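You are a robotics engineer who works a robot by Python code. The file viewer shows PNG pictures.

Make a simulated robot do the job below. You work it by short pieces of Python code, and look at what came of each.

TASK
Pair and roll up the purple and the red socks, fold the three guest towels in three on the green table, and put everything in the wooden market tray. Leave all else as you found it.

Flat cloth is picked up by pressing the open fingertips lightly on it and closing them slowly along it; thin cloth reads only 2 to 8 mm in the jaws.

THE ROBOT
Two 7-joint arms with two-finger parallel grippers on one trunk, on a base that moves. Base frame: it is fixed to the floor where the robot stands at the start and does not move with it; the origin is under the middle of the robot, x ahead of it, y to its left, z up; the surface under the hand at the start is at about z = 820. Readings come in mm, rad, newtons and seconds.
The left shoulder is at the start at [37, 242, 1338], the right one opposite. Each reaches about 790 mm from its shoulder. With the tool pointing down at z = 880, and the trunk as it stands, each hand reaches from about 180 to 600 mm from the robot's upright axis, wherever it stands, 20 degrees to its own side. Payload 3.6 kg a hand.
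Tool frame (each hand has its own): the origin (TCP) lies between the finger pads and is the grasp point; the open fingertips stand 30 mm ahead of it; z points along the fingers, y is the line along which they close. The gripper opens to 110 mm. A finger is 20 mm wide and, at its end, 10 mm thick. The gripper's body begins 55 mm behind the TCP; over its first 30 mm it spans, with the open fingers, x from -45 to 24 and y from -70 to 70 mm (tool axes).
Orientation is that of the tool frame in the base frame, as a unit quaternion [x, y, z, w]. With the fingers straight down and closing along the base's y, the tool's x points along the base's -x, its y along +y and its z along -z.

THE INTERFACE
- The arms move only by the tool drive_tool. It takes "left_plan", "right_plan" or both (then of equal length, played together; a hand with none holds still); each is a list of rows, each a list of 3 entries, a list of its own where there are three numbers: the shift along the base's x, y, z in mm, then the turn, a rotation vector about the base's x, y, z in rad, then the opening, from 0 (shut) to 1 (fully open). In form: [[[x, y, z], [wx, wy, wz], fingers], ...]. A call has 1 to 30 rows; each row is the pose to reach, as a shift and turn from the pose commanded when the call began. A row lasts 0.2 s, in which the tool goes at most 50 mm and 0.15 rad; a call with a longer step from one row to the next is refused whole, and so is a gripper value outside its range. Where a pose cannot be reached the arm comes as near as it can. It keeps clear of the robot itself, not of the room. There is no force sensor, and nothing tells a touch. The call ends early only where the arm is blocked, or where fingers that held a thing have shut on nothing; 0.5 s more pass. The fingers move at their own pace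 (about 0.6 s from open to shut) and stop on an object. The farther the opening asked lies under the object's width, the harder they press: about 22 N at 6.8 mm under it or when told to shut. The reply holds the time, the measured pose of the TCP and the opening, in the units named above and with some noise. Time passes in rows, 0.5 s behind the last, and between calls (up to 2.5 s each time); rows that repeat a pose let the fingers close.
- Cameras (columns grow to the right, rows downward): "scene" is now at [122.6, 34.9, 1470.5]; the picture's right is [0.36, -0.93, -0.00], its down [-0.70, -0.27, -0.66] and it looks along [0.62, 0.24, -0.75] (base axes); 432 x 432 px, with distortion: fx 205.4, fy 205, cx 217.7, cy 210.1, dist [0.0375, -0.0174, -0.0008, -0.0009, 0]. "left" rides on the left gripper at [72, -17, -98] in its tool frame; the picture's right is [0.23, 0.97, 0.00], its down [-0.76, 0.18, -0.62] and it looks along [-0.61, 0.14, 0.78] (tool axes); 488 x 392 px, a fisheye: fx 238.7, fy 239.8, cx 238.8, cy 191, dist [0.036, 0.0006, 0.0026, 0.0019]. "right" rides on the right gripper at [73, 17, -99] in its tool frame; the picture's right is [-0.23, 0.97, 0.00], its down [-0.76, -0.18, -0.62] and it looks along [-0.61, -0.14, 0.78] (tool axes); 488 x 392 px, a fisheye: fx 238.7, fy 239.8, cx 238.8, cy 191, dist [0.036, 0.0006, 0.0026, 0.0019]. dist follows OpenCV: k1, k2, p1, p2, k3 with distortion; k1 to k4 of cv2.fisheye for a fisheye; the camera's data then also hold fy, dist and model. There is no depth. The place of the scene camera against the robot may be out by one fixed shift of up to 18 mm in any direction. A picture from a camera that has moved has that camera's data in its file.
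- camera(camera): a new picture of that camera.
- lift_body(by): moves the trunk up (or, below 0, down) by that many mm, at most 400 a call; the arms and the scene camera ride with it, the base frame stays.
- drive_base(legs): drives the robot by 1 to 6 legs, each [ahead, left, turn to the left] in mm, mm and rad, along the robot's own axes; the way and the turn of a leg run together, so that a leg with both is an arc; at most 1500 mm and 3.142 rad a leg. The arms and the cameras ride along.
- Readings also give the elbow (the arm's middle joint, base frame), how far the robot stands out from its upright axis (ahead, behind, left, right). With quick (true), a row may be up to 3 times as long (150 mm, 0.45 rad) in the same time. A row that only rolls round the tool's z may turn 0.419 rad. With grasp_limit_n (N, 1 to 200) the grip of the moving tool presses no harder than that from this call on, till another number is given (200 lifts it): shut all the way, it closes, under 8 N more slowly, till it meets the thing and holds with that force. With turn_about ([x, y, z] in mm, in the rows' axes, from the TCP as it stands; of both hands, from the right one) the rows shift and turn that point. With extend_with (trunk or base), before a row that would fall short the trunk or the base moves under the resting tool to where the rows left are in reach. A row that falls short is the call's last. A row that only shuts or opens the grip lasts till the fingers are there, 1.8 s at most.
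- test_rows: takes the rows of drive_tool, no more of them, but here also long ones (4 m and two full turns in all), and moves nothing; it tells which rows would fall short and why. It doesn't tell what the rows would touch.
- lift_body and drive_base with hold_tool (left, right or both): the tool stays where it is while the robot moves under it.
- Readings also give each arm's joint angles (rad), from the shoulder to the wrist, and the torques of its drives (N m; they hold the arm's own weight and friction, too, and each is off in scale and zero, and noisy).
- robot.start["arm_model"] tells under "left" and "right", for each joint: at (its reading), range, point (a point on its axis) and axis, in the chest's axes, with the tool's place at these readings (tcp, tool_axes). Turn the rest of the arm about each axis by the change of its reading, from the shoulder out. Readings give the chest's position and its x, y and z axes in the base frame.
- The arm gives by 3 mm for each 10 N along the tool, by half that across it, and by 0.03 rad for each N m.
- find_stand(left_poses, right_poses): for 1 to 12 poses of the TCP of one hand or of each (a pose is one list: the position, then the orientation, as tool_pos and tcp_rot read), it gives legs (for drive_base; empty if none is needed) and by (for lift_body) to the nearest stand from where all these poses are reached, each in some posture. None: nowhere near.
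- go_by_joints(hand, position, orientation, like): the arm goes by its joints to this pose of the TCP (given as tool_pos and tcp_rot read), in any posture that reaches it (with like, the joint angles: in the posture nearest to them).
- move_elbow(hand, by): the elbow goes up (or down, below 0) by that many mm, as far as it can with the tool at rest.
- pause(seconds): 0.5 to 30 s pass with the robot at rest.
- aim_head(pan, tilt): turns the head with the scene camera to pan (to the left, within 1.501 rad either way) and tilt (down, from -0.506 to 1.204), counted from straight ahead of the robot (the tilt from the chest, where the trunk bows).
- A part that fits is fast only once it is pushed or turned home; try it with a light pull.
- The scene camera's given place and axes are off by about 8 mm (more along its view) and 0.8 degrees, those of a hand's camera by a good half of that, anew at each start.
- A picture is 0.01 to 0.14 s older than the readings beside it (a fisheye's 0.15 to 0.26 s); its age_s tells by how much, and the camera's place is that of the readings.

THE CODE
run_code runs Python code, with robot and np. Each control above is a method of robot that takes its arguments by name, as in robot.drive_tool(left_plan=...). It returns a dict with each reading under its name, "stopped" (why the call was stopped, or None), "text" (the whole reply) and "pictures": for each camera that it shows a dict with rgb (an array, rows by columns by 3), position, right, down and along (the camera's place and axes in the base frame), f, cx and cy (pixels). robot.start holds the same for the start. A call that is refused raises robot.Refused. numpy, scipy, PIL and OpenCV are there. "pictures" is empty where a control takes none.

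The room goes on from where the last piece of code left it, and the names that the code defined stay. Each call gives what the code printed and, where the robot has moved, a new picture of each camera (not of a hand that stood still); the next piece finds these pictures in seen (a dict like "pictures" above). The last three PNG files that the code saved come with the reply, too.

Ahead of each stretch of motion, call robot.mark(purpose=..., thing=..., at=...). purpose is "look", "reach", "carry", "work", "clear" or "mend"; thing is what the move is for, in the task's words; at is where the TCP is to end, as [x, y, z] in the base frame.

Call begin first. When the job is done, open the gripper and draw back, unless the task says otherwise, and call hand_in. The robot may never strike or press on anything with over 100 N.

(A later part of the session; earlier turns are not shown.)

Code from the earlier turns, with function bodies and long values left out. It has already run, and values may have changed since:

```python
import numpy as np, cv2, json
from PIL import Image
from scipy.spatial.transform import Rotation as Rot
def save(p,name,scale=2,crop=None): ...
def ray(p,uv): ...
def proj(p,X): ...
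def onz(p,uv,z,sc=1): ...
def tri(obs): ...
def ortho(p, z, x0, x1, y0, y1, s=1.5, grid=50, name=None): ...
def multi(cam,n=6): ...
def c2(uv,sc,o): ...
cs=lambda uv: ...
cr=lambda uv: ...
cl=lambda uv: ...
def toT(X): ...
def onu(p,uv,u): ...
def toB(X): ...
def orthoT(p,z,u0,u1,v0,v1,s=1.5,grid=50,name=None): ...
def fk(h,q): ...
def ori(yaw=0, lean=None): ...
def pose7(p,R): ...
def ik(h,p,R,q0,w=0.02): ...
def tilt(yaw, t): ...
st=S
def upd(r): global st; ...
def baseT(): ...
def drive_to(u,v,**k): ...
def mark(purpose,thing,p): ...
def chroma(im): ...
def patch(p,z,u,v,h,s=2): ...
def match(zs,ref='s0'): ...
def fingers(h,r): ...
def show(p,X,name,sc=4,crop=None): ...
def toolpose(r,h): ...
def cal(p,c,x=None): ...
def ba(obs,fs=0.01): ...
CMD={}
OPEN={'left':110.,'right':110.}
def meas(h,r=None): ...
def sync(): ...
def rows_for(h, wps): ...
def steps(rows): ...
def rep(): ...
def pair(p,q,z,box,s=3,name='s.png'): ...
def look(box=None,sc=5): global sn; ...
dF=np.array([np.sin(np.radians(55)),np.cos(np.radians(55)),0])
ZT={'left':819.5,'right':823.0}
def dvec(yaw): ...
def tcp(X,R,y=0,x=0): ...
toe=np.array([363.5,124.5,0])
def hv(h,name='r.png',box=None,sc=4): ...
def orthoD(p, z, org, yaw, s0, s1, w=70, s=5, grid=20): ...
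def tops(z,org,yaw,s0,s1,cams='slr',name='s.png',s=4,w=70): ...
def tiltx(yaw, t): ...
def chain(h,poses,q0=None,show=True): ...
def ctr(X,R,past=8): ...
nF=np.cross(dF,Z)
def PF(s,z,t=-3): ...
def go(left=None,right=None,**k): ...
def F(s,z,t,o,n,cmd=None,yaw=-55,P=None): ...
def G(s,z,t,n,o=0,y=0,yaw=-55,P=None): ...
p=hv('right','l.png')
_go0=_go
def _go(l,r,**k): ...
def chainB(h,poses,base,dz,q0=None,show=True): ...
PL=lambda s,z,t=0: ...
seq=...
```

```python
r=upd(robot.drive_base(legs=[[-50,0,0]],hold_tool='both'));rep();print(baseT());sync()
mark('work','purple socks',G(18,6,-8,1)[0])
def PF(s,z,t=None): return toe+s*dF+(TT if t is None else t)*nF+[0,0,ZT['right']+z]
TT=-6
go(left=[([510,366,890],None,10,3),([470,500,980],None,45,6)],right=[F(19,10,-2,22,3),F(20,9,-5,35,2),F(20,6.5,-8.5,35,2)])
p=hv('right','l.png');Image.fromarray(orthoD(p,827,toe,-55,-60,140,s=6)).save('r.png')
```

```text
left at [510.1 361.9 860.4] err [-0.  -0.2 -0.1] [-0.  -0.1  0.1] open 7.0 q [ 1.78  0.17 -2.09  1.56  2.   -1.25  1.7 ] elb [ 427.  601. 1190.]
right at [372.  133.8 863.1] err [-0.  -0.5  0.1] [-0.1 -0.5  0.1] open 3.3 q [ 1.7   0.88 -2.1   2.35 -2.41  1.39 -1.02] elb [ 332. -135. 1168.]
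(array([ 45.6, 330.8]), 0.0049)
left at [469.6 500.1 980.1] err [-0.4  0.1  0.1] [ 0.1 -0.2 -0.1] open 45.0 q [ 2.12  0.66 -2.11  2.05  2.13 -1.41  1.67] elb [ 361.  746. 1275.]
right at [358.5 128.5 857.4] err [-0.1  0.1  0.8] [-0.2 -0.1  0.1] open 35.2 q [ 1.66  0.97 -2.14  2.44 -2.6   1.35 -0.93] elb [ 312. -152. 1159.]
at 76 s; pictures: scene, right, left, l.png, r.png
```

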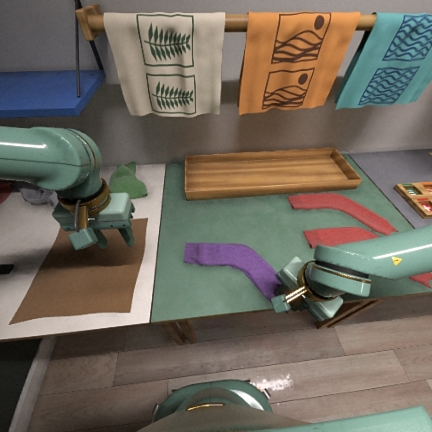

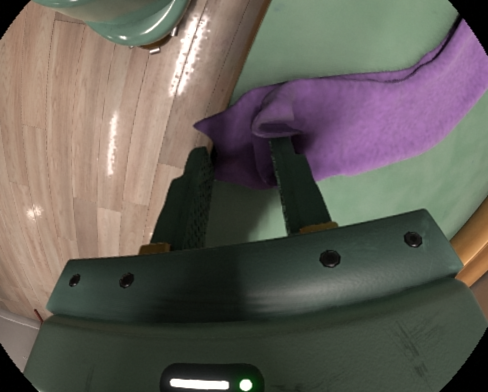

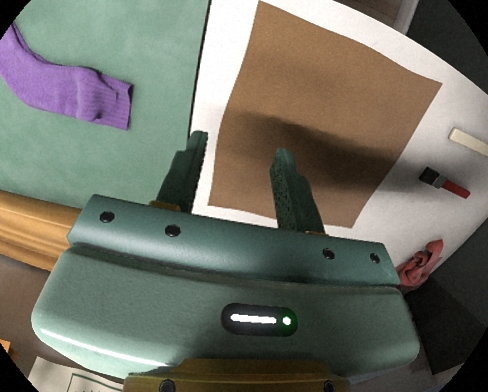

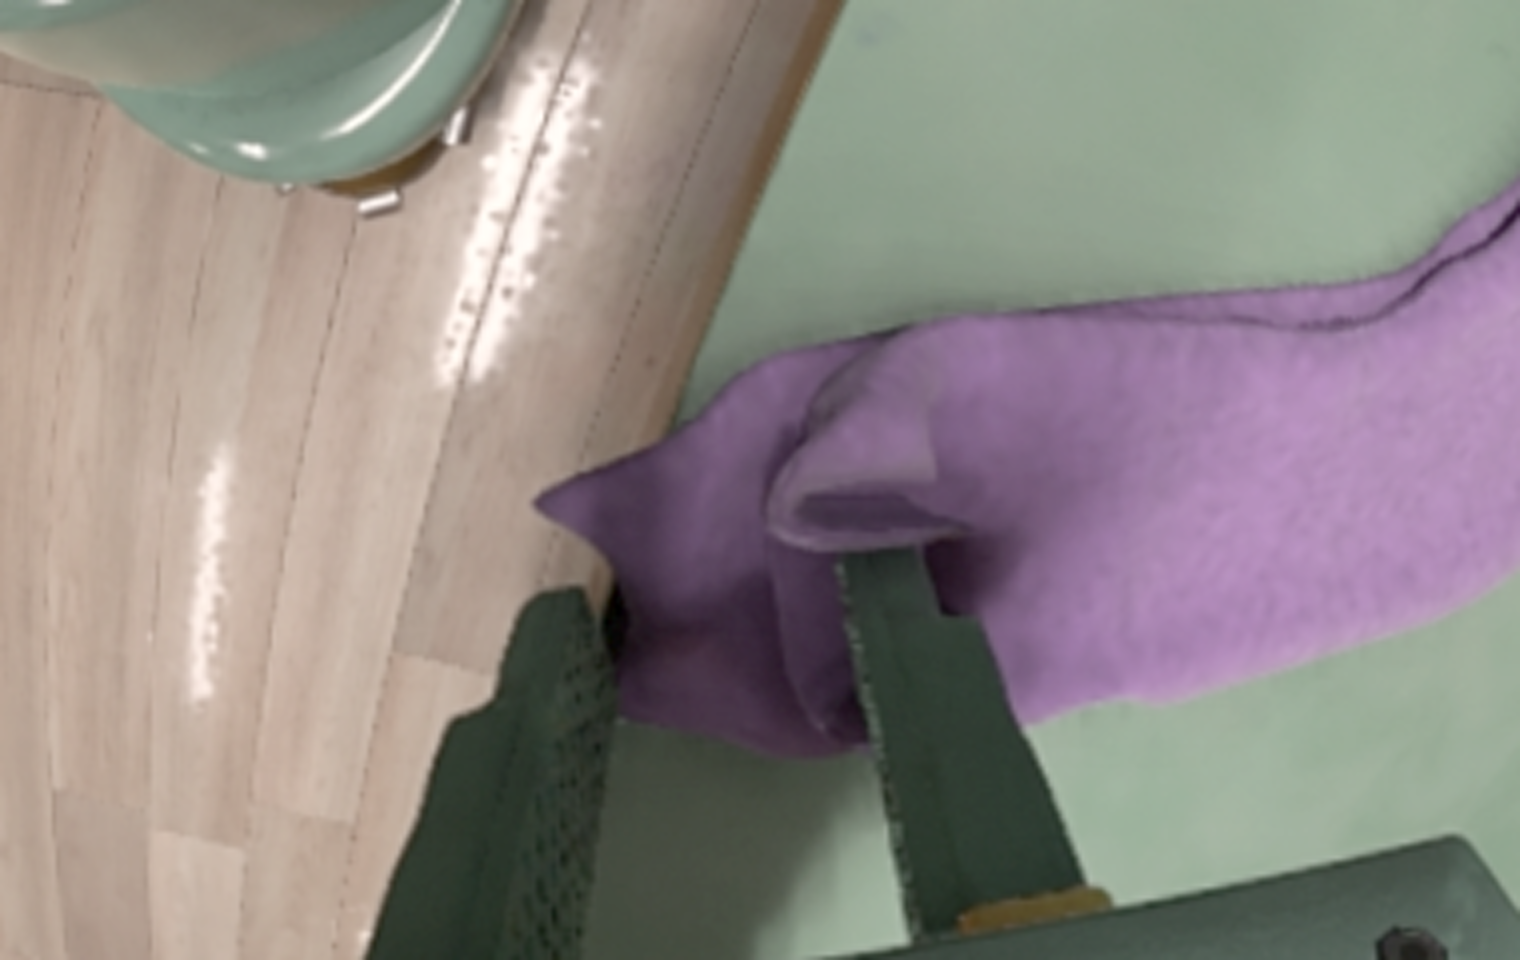

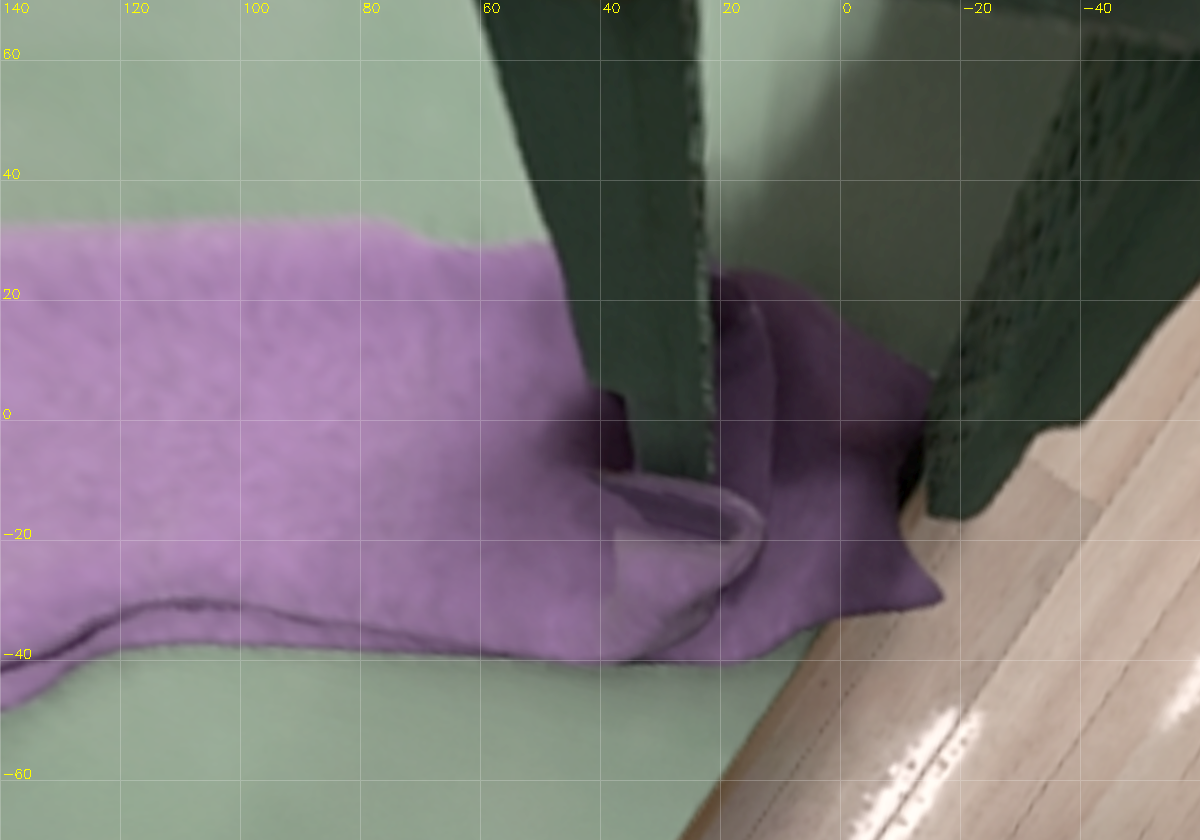

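```python
go(right=[F(21,6.5,-12,20,3),F(21,6,-17,9,3),F(21,6,-17,6,1,0)]);_=hv('right','l.png')
go(right=[G(24,22,2,3),G(42,30,28,4),G(56,18,48,4)]);_=hv('right','r.png');look((150,190,330,340))
```

```text
left at [469.7 500.2 980.1] err [-0.3  0.2  0.1] [-0.  -0.1 -0.1] open 45.0 q [ 2.12  0.66 -2.11  2.05  2.13 -1.41  1.67] elb [ 360.  745. 1275.]
right at [367.  134.5 857.3] err [-0.7 -0.3  0.5] [0.2 0.1 0.1] open 3.3 q [ 1.6   1.03 -2.12  2.47 -2.77  1.26 -0.86] elb [ 295. -164. 1149.]
left at [469.8 500.1 980.1] err [-0.2  0.1  0.1] [-0.  -0.1 -0.1] open 45.0 q [ 2.12  0.66 -2.11  2.05  2.13 -1.41  1.67] elb [ 360.  745. 1275.]
right at [423.9 174.3 861.7] err [-0.3 -0.1  0.6] [ 0.1 -0.2 -0. ] open 3.1 q [ 1.7   0.2  -2.23  1.41 -1.73  2.03 -1.8 ] elb [ 426.   52. 1162.]
at 80 s; pictures: scene, right, l.png, r.png, s.png
```

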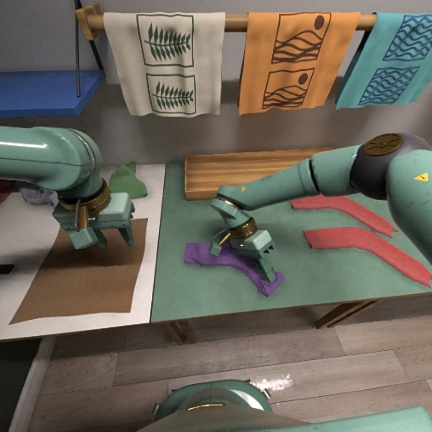

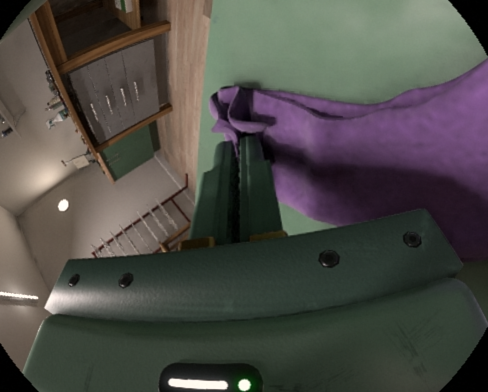

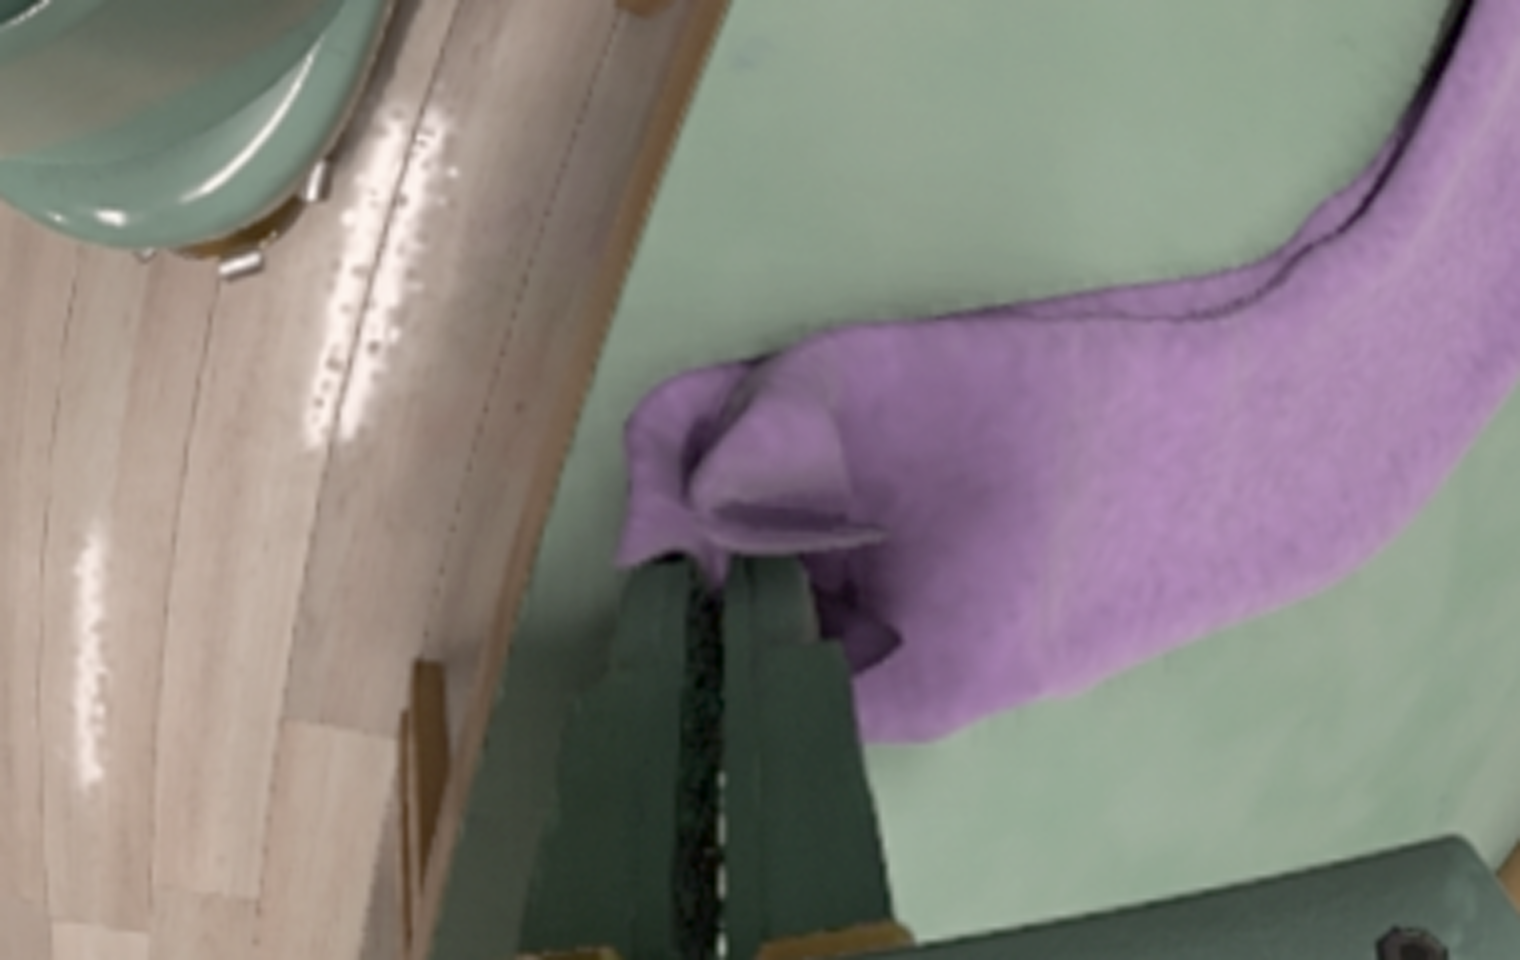

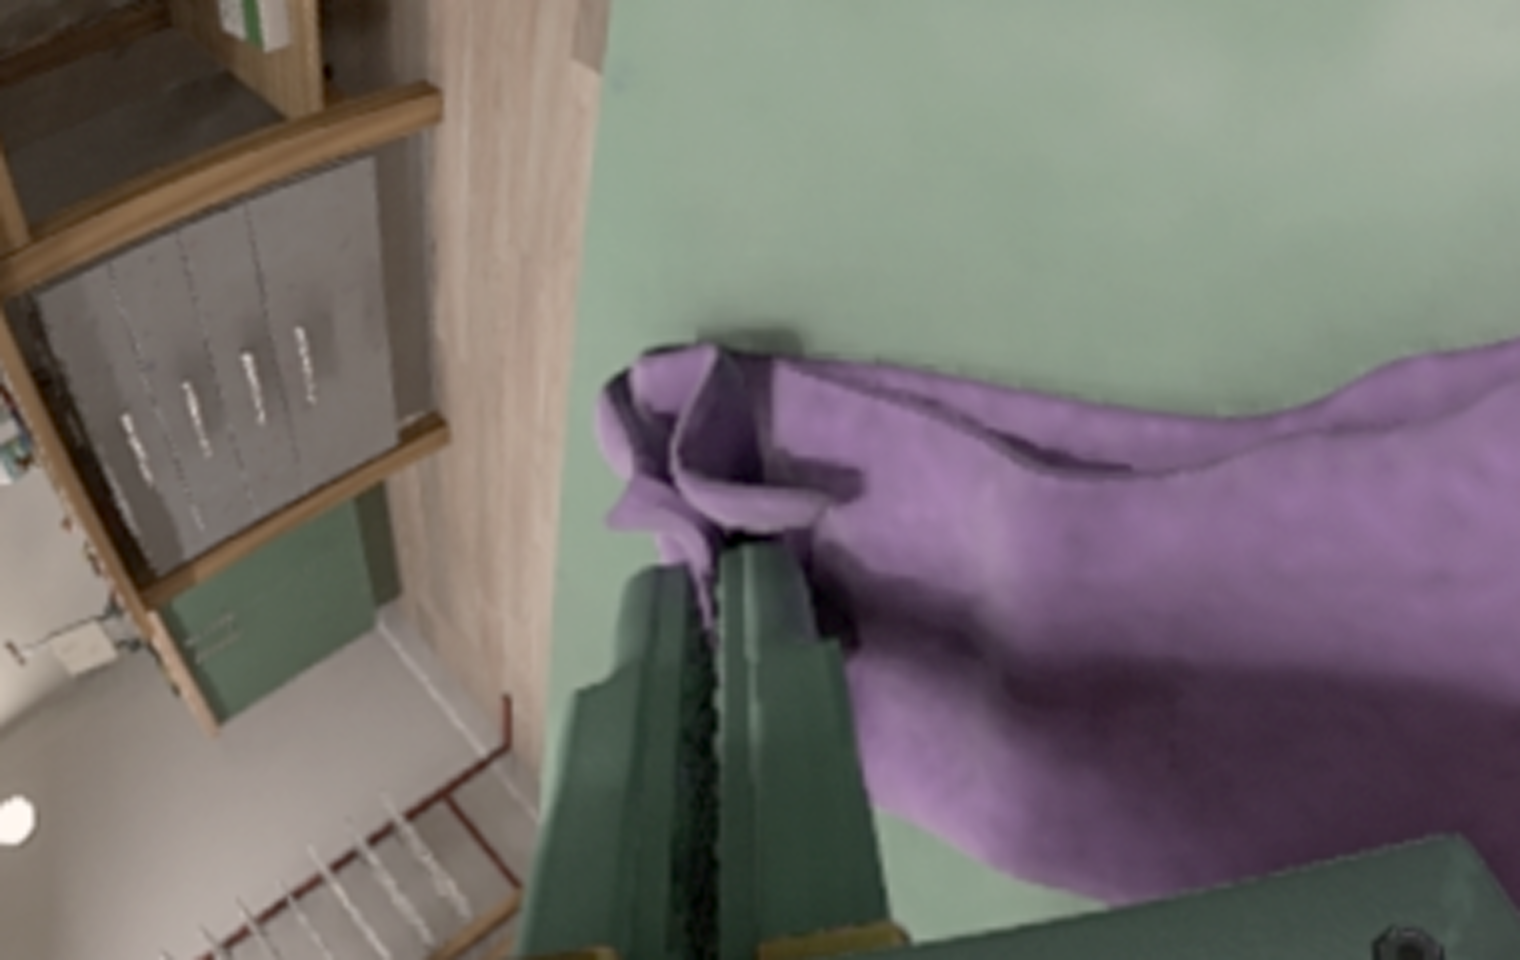

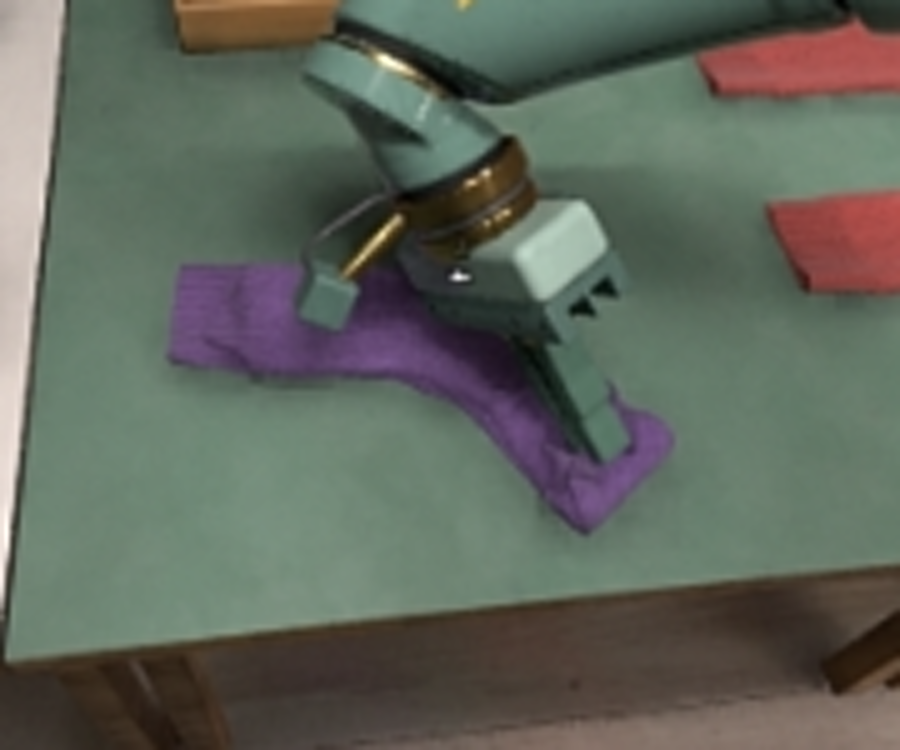

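```python
go(right=[G(66,16,48,2),G(68,17,44,2,12,0),G(96,17,25,4,14,0),G(102,38,12,3,30,0)])
p=hv('right','l.png');look((150,190,330,340));tops(834,toe,-55,-20,180,'sr',name='r.png',s=5)
```

```text
left at [469.8 500.2 980. ] err [-0.2  0.2  0. ] [-0.  -0.1 -0.1] open 45.0 q [ 2.12  0.66 -2.11  2.05  2.13 -1.41  1.67] elb [ 360.  745. 1275.]
right at [448.5 191.7 890.7] err [-0.2  0.2  0.4] [ 0.  -0.1  0. ] open 29.5 q [ 1.78  0.52 -2.    1.89 -1.97  1.58 -1.32] elb [ 400.  -40. 1191.]
at 83 s; pictures: scene, right, l.png, s.png, r.png
```

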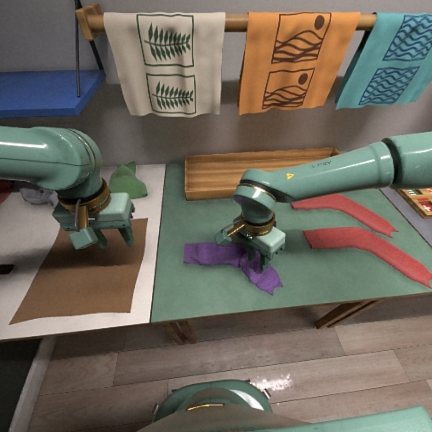

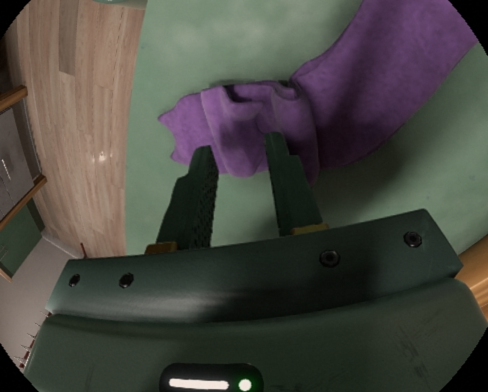

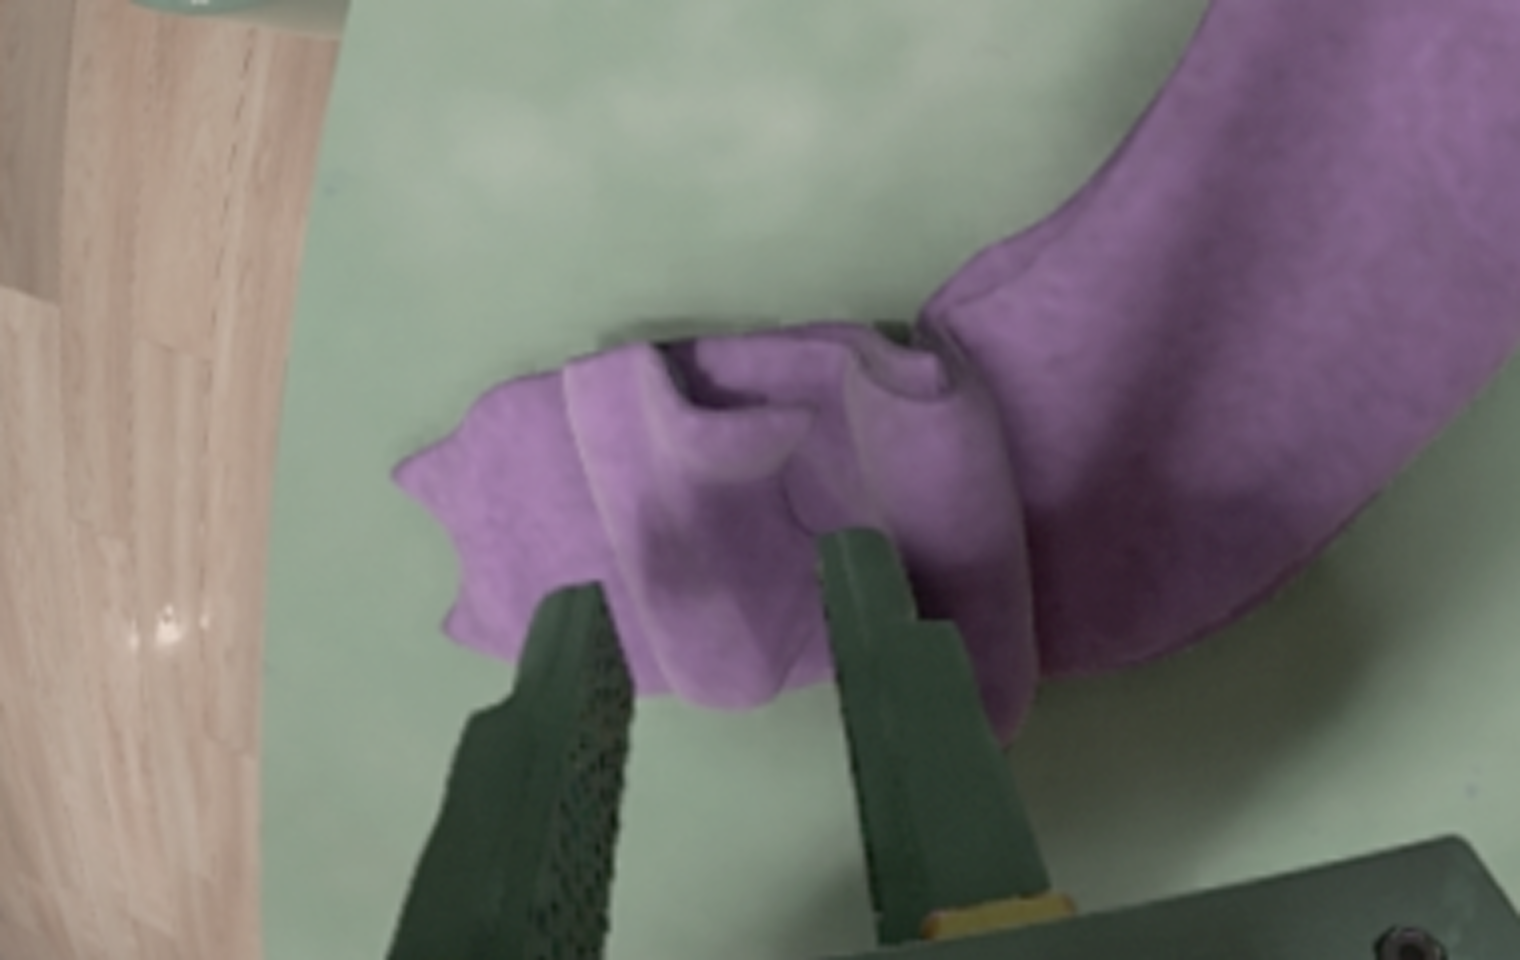

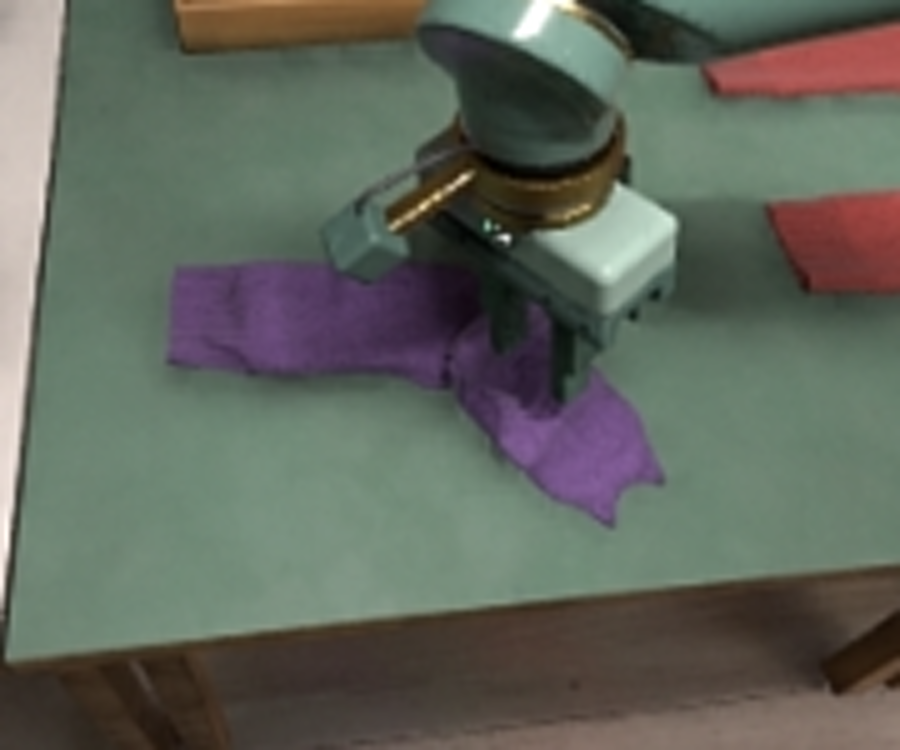

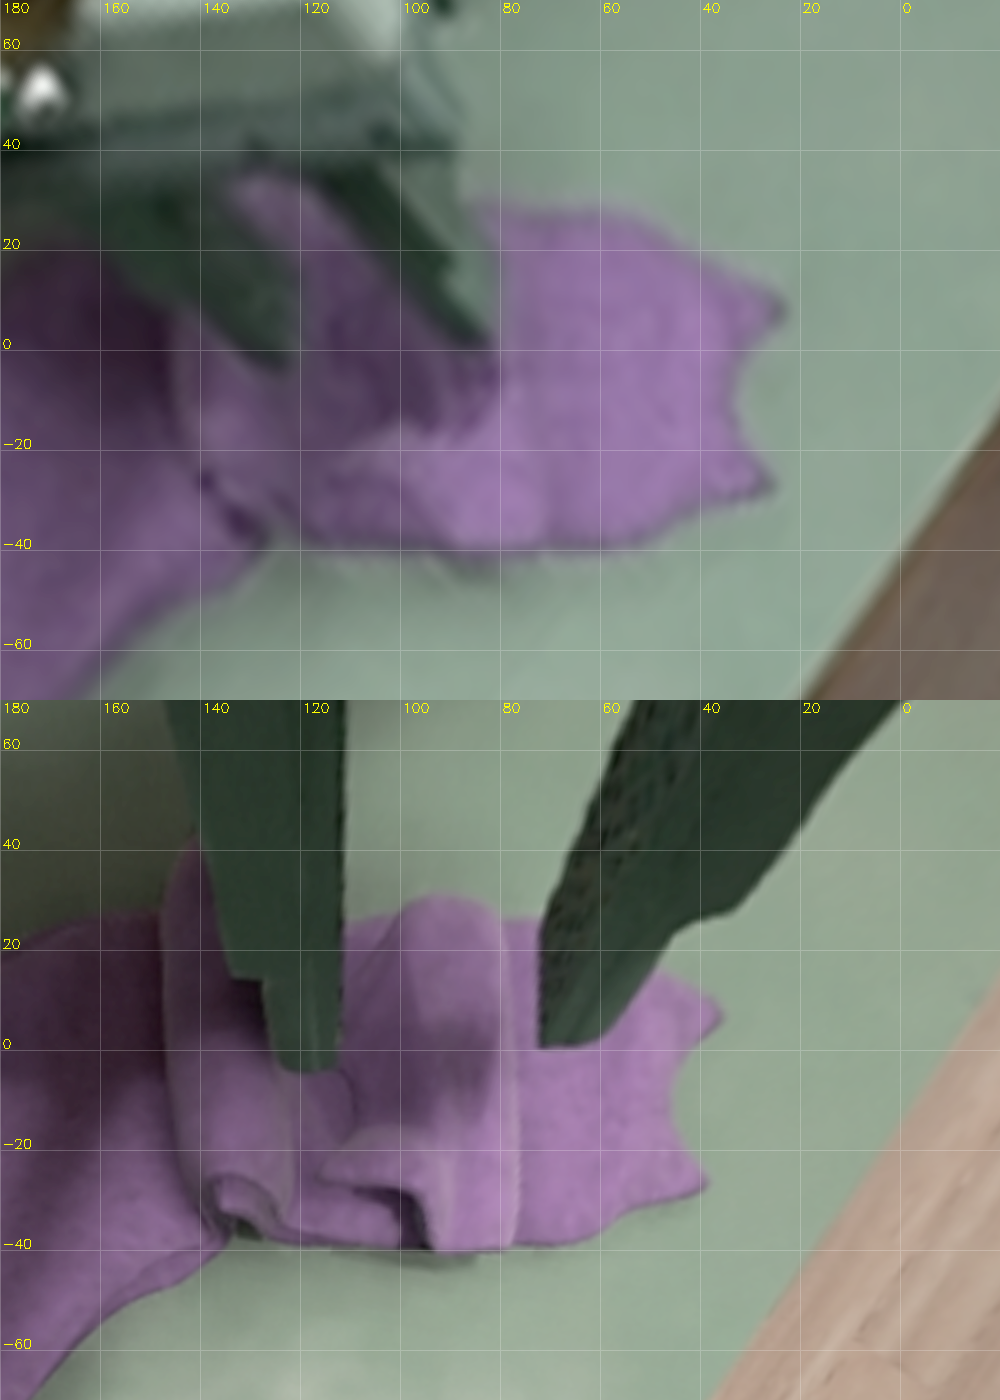

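```python
TT=-8
mark('mend','purple socks',G(30,12,-8,1)[0])
go(right=[F(80,36,0,34,3),F(68,22,-3,35,2),F(67,2,-3,35,3)])
p=hv('right','l.png');Image.fromarray(orthoD(p,826,toe,-55,-10,190,s=6)).save('r.png')
```

```text
left at [469.5 500.1 980.3] err [-0.5  0.1  0.3] [-0.  -0.1 -0.1] open 45.0 q [ 2.12  0.66 -2.11  2.05  2.13 -1.41  1.67] elb [ 360.  745. 1275.]
right at [397.7 158.4 855.4] err [-0.5 -0.1  1.4] [ 0.1 -0.2 -0.1] open 35.7 q [ 1.68  0.78 -2.08  2.24 -2.37  1.36 -1.  ] elb [ 356. -109. 1164.]
at 85 s; pictures: scene, right, l.png, r.png
```

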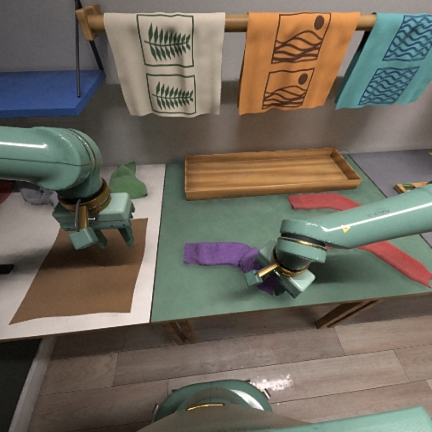

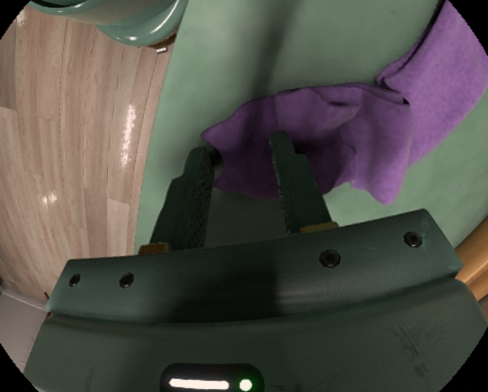

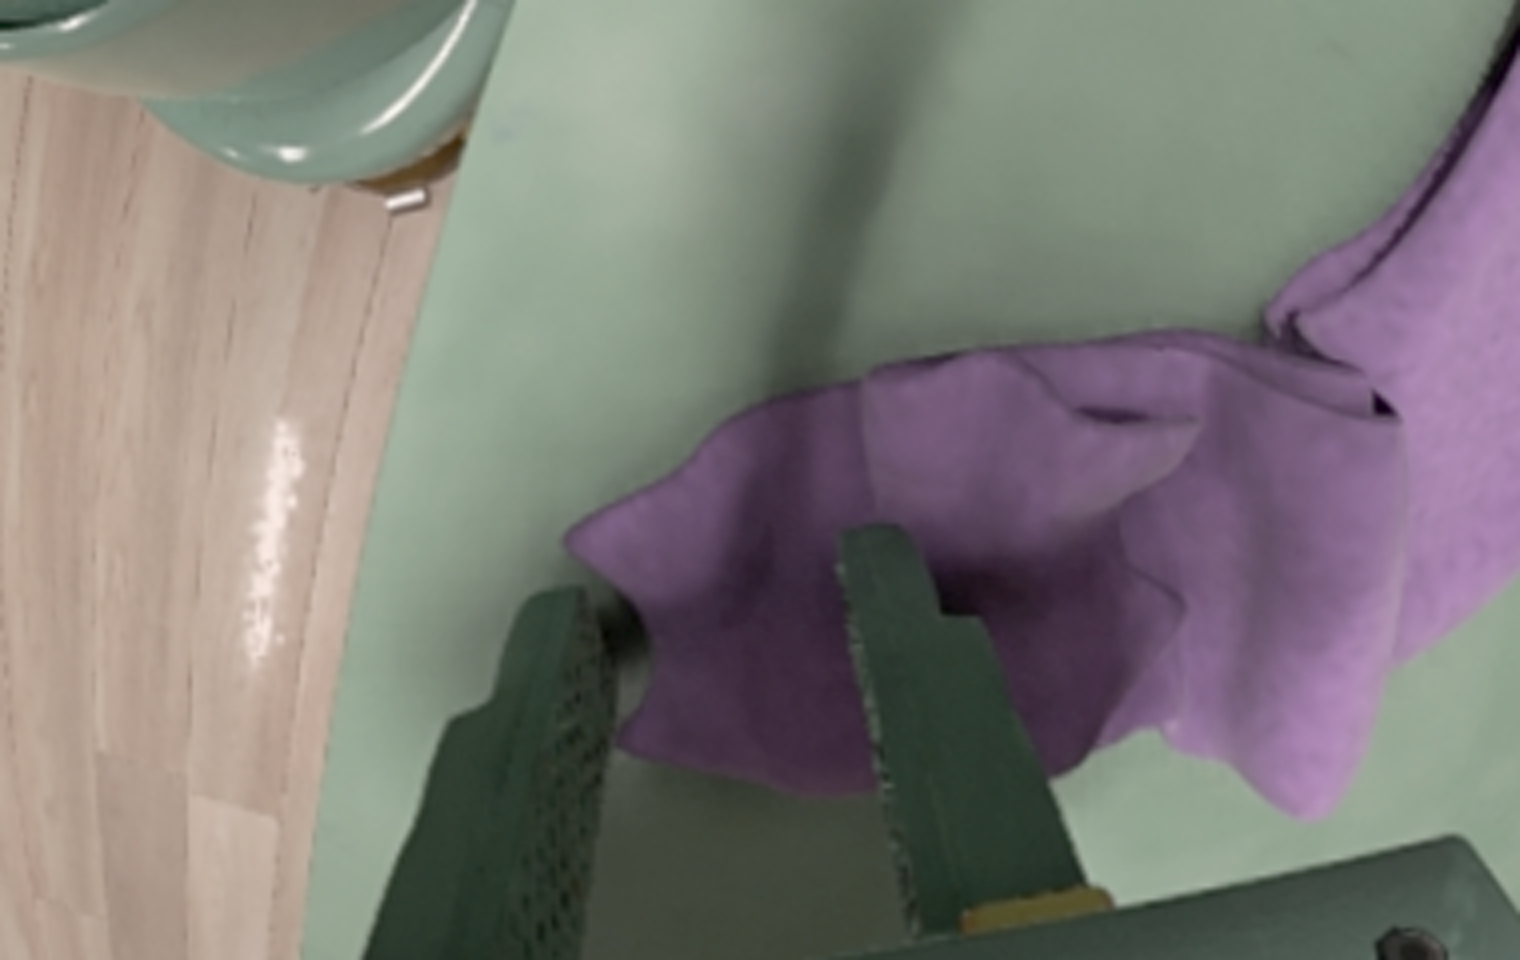

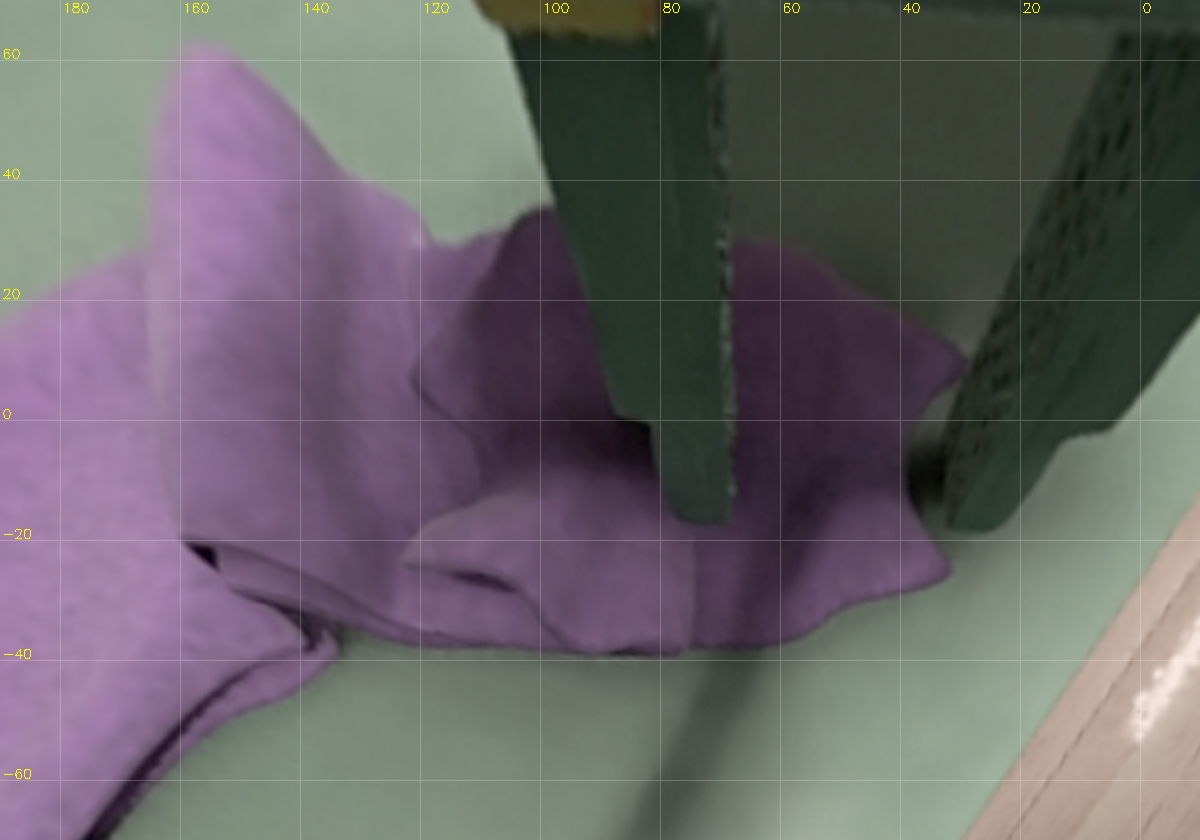

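```python
go(right=[F(67,2,-4,18,3),F(67,2,-6,6,2),F(67,2.5,-6,4,1,0),G(58,8,-8,2),G(26,9,-10,5)])
p=hv('right','l.png');Image.fromarray(orthoD(p,828,toe,-55,-10,230,s=6)).save('r.png');look((150,190,330,340))
```

```text
left at [469.8 500.1 980.1] err [-0.2  0.1  0.1] [-0.  -0.1 -0.1] open 45.0 q [ 2.12  0.66 -2.11  2.05  2.13 -1.41  1.67] elb [ 360.  745. 1275.]
right at [376.1 142.9 862.2] err [ 0.2 -0.   0.7] [-0.3  0.2 -0. ] open 3.8 q [ 1.67  0.91 -2.11  2.4  -2.56  1.33 -0.92] elb [ 326. -141. 1162.]
at 88 s; pictures: scene, right, l.png, r.png, s.png
```

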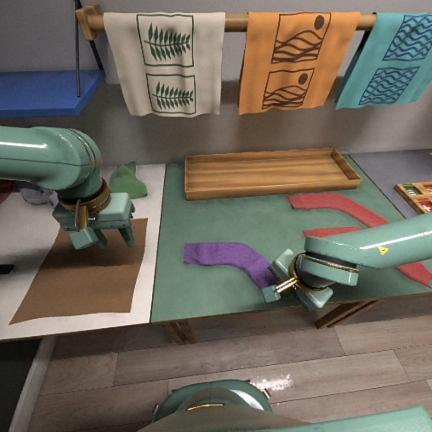

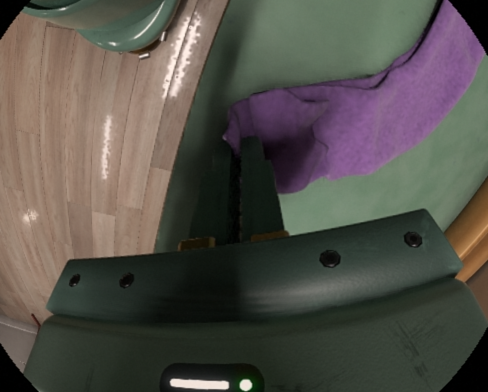

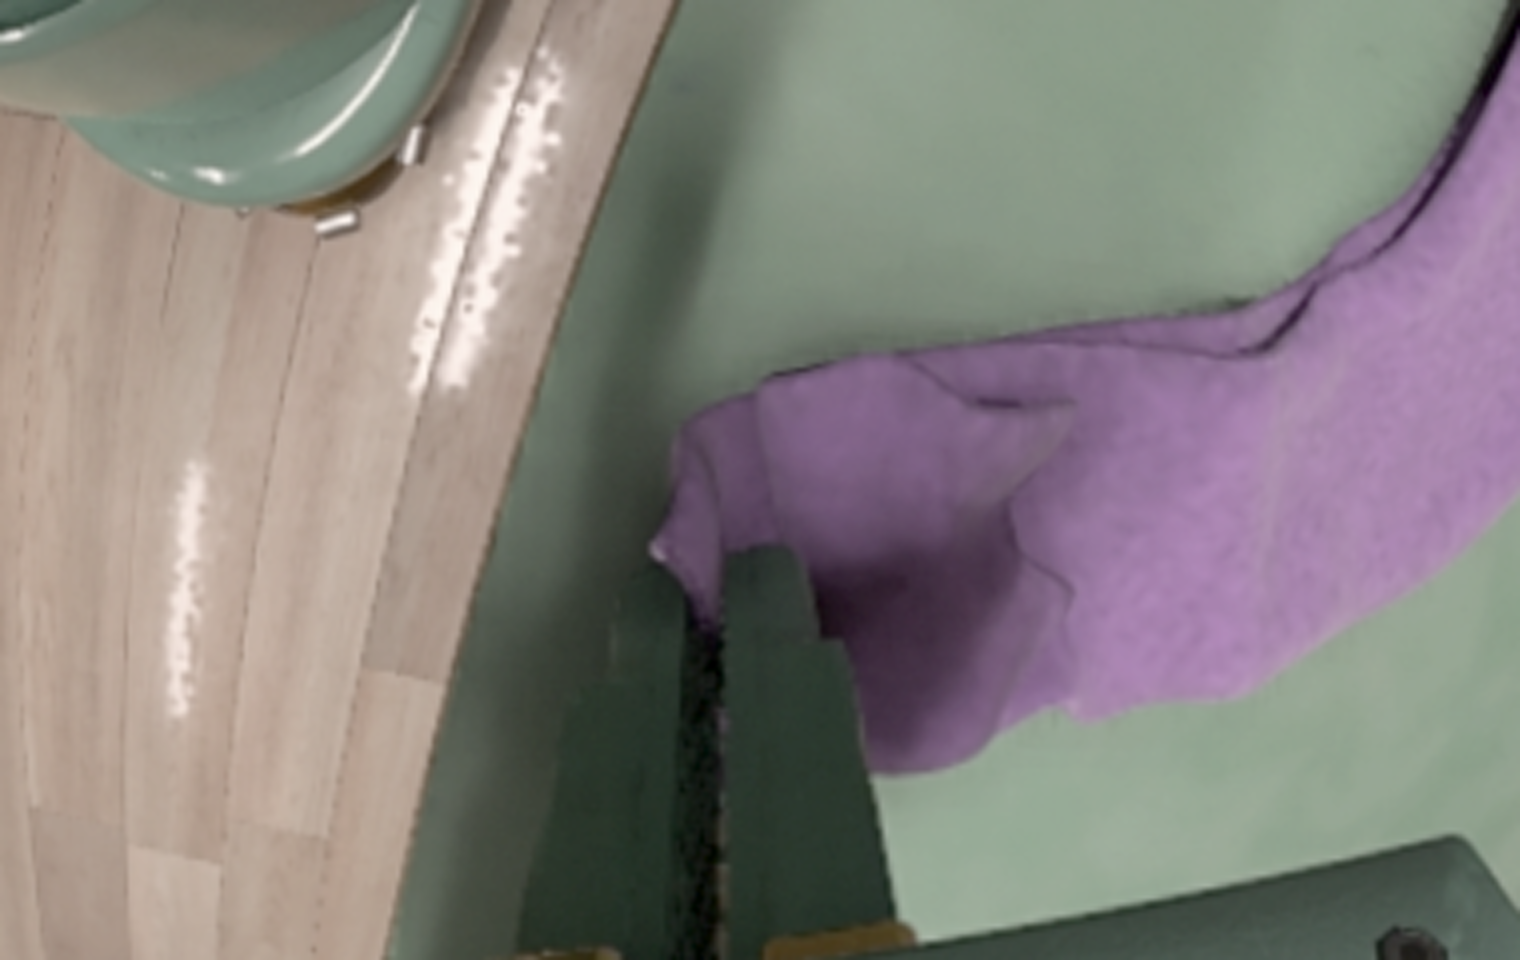

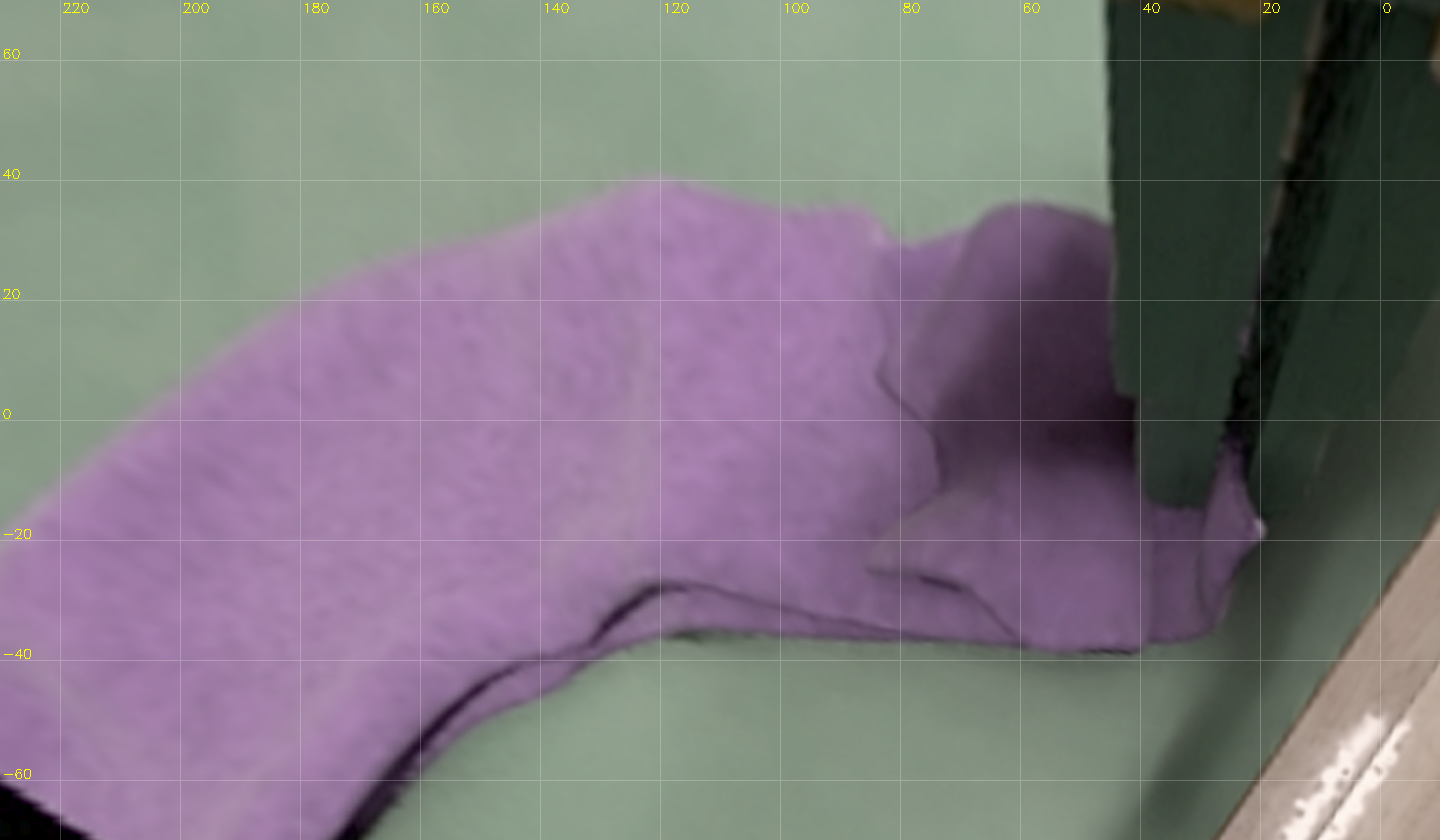

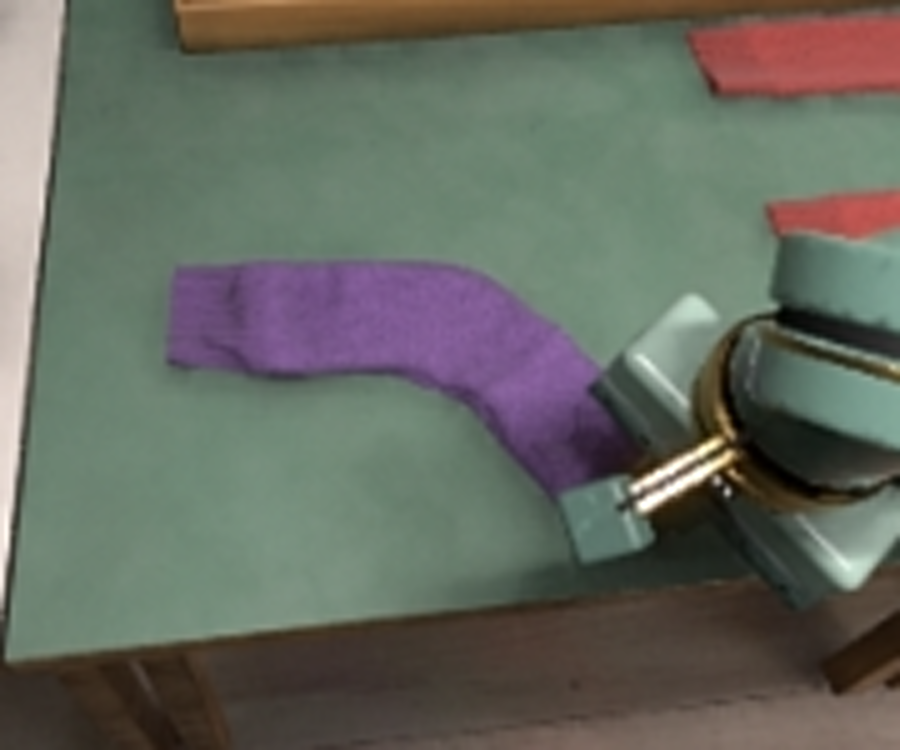

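```python
TT=-6
mark('work','purple socks',G(84,27,48,1)[0])
go(right=[G(30,26,4,3),G(54,42,30,4),G(84,27,48,4),G(86,27,48,2,18,8),G(112,36,46,3,22,10),G(116,52,36,2,26,12)])
p=hv('right','l.png');look((150,190,330,340));tops(838,toe,-55,10,210,'sr',name='r.png',s=5)
```

```text
left at [470.  500.3 979.9] err [-0.   0.3 -0.1] [-0.  -0.1 -0.1] open 45.0 q [ 2.12  0.66 -2.11  2.05  2.13 -1.41  1.67] elb [ 360.  745. 1275.]
right at [461.4 200.6 906.4] err [-0.1  0.2  0.1] [-0.3 -0.3  0.1] open 26.8 q [ 1.81  0.22 -2.13  1.46 -1.73  1.96 -1.73] elb [ 425.   45. 1200.]
at 92 s; pictures: scene, right, l.png, s.png, r.png
```

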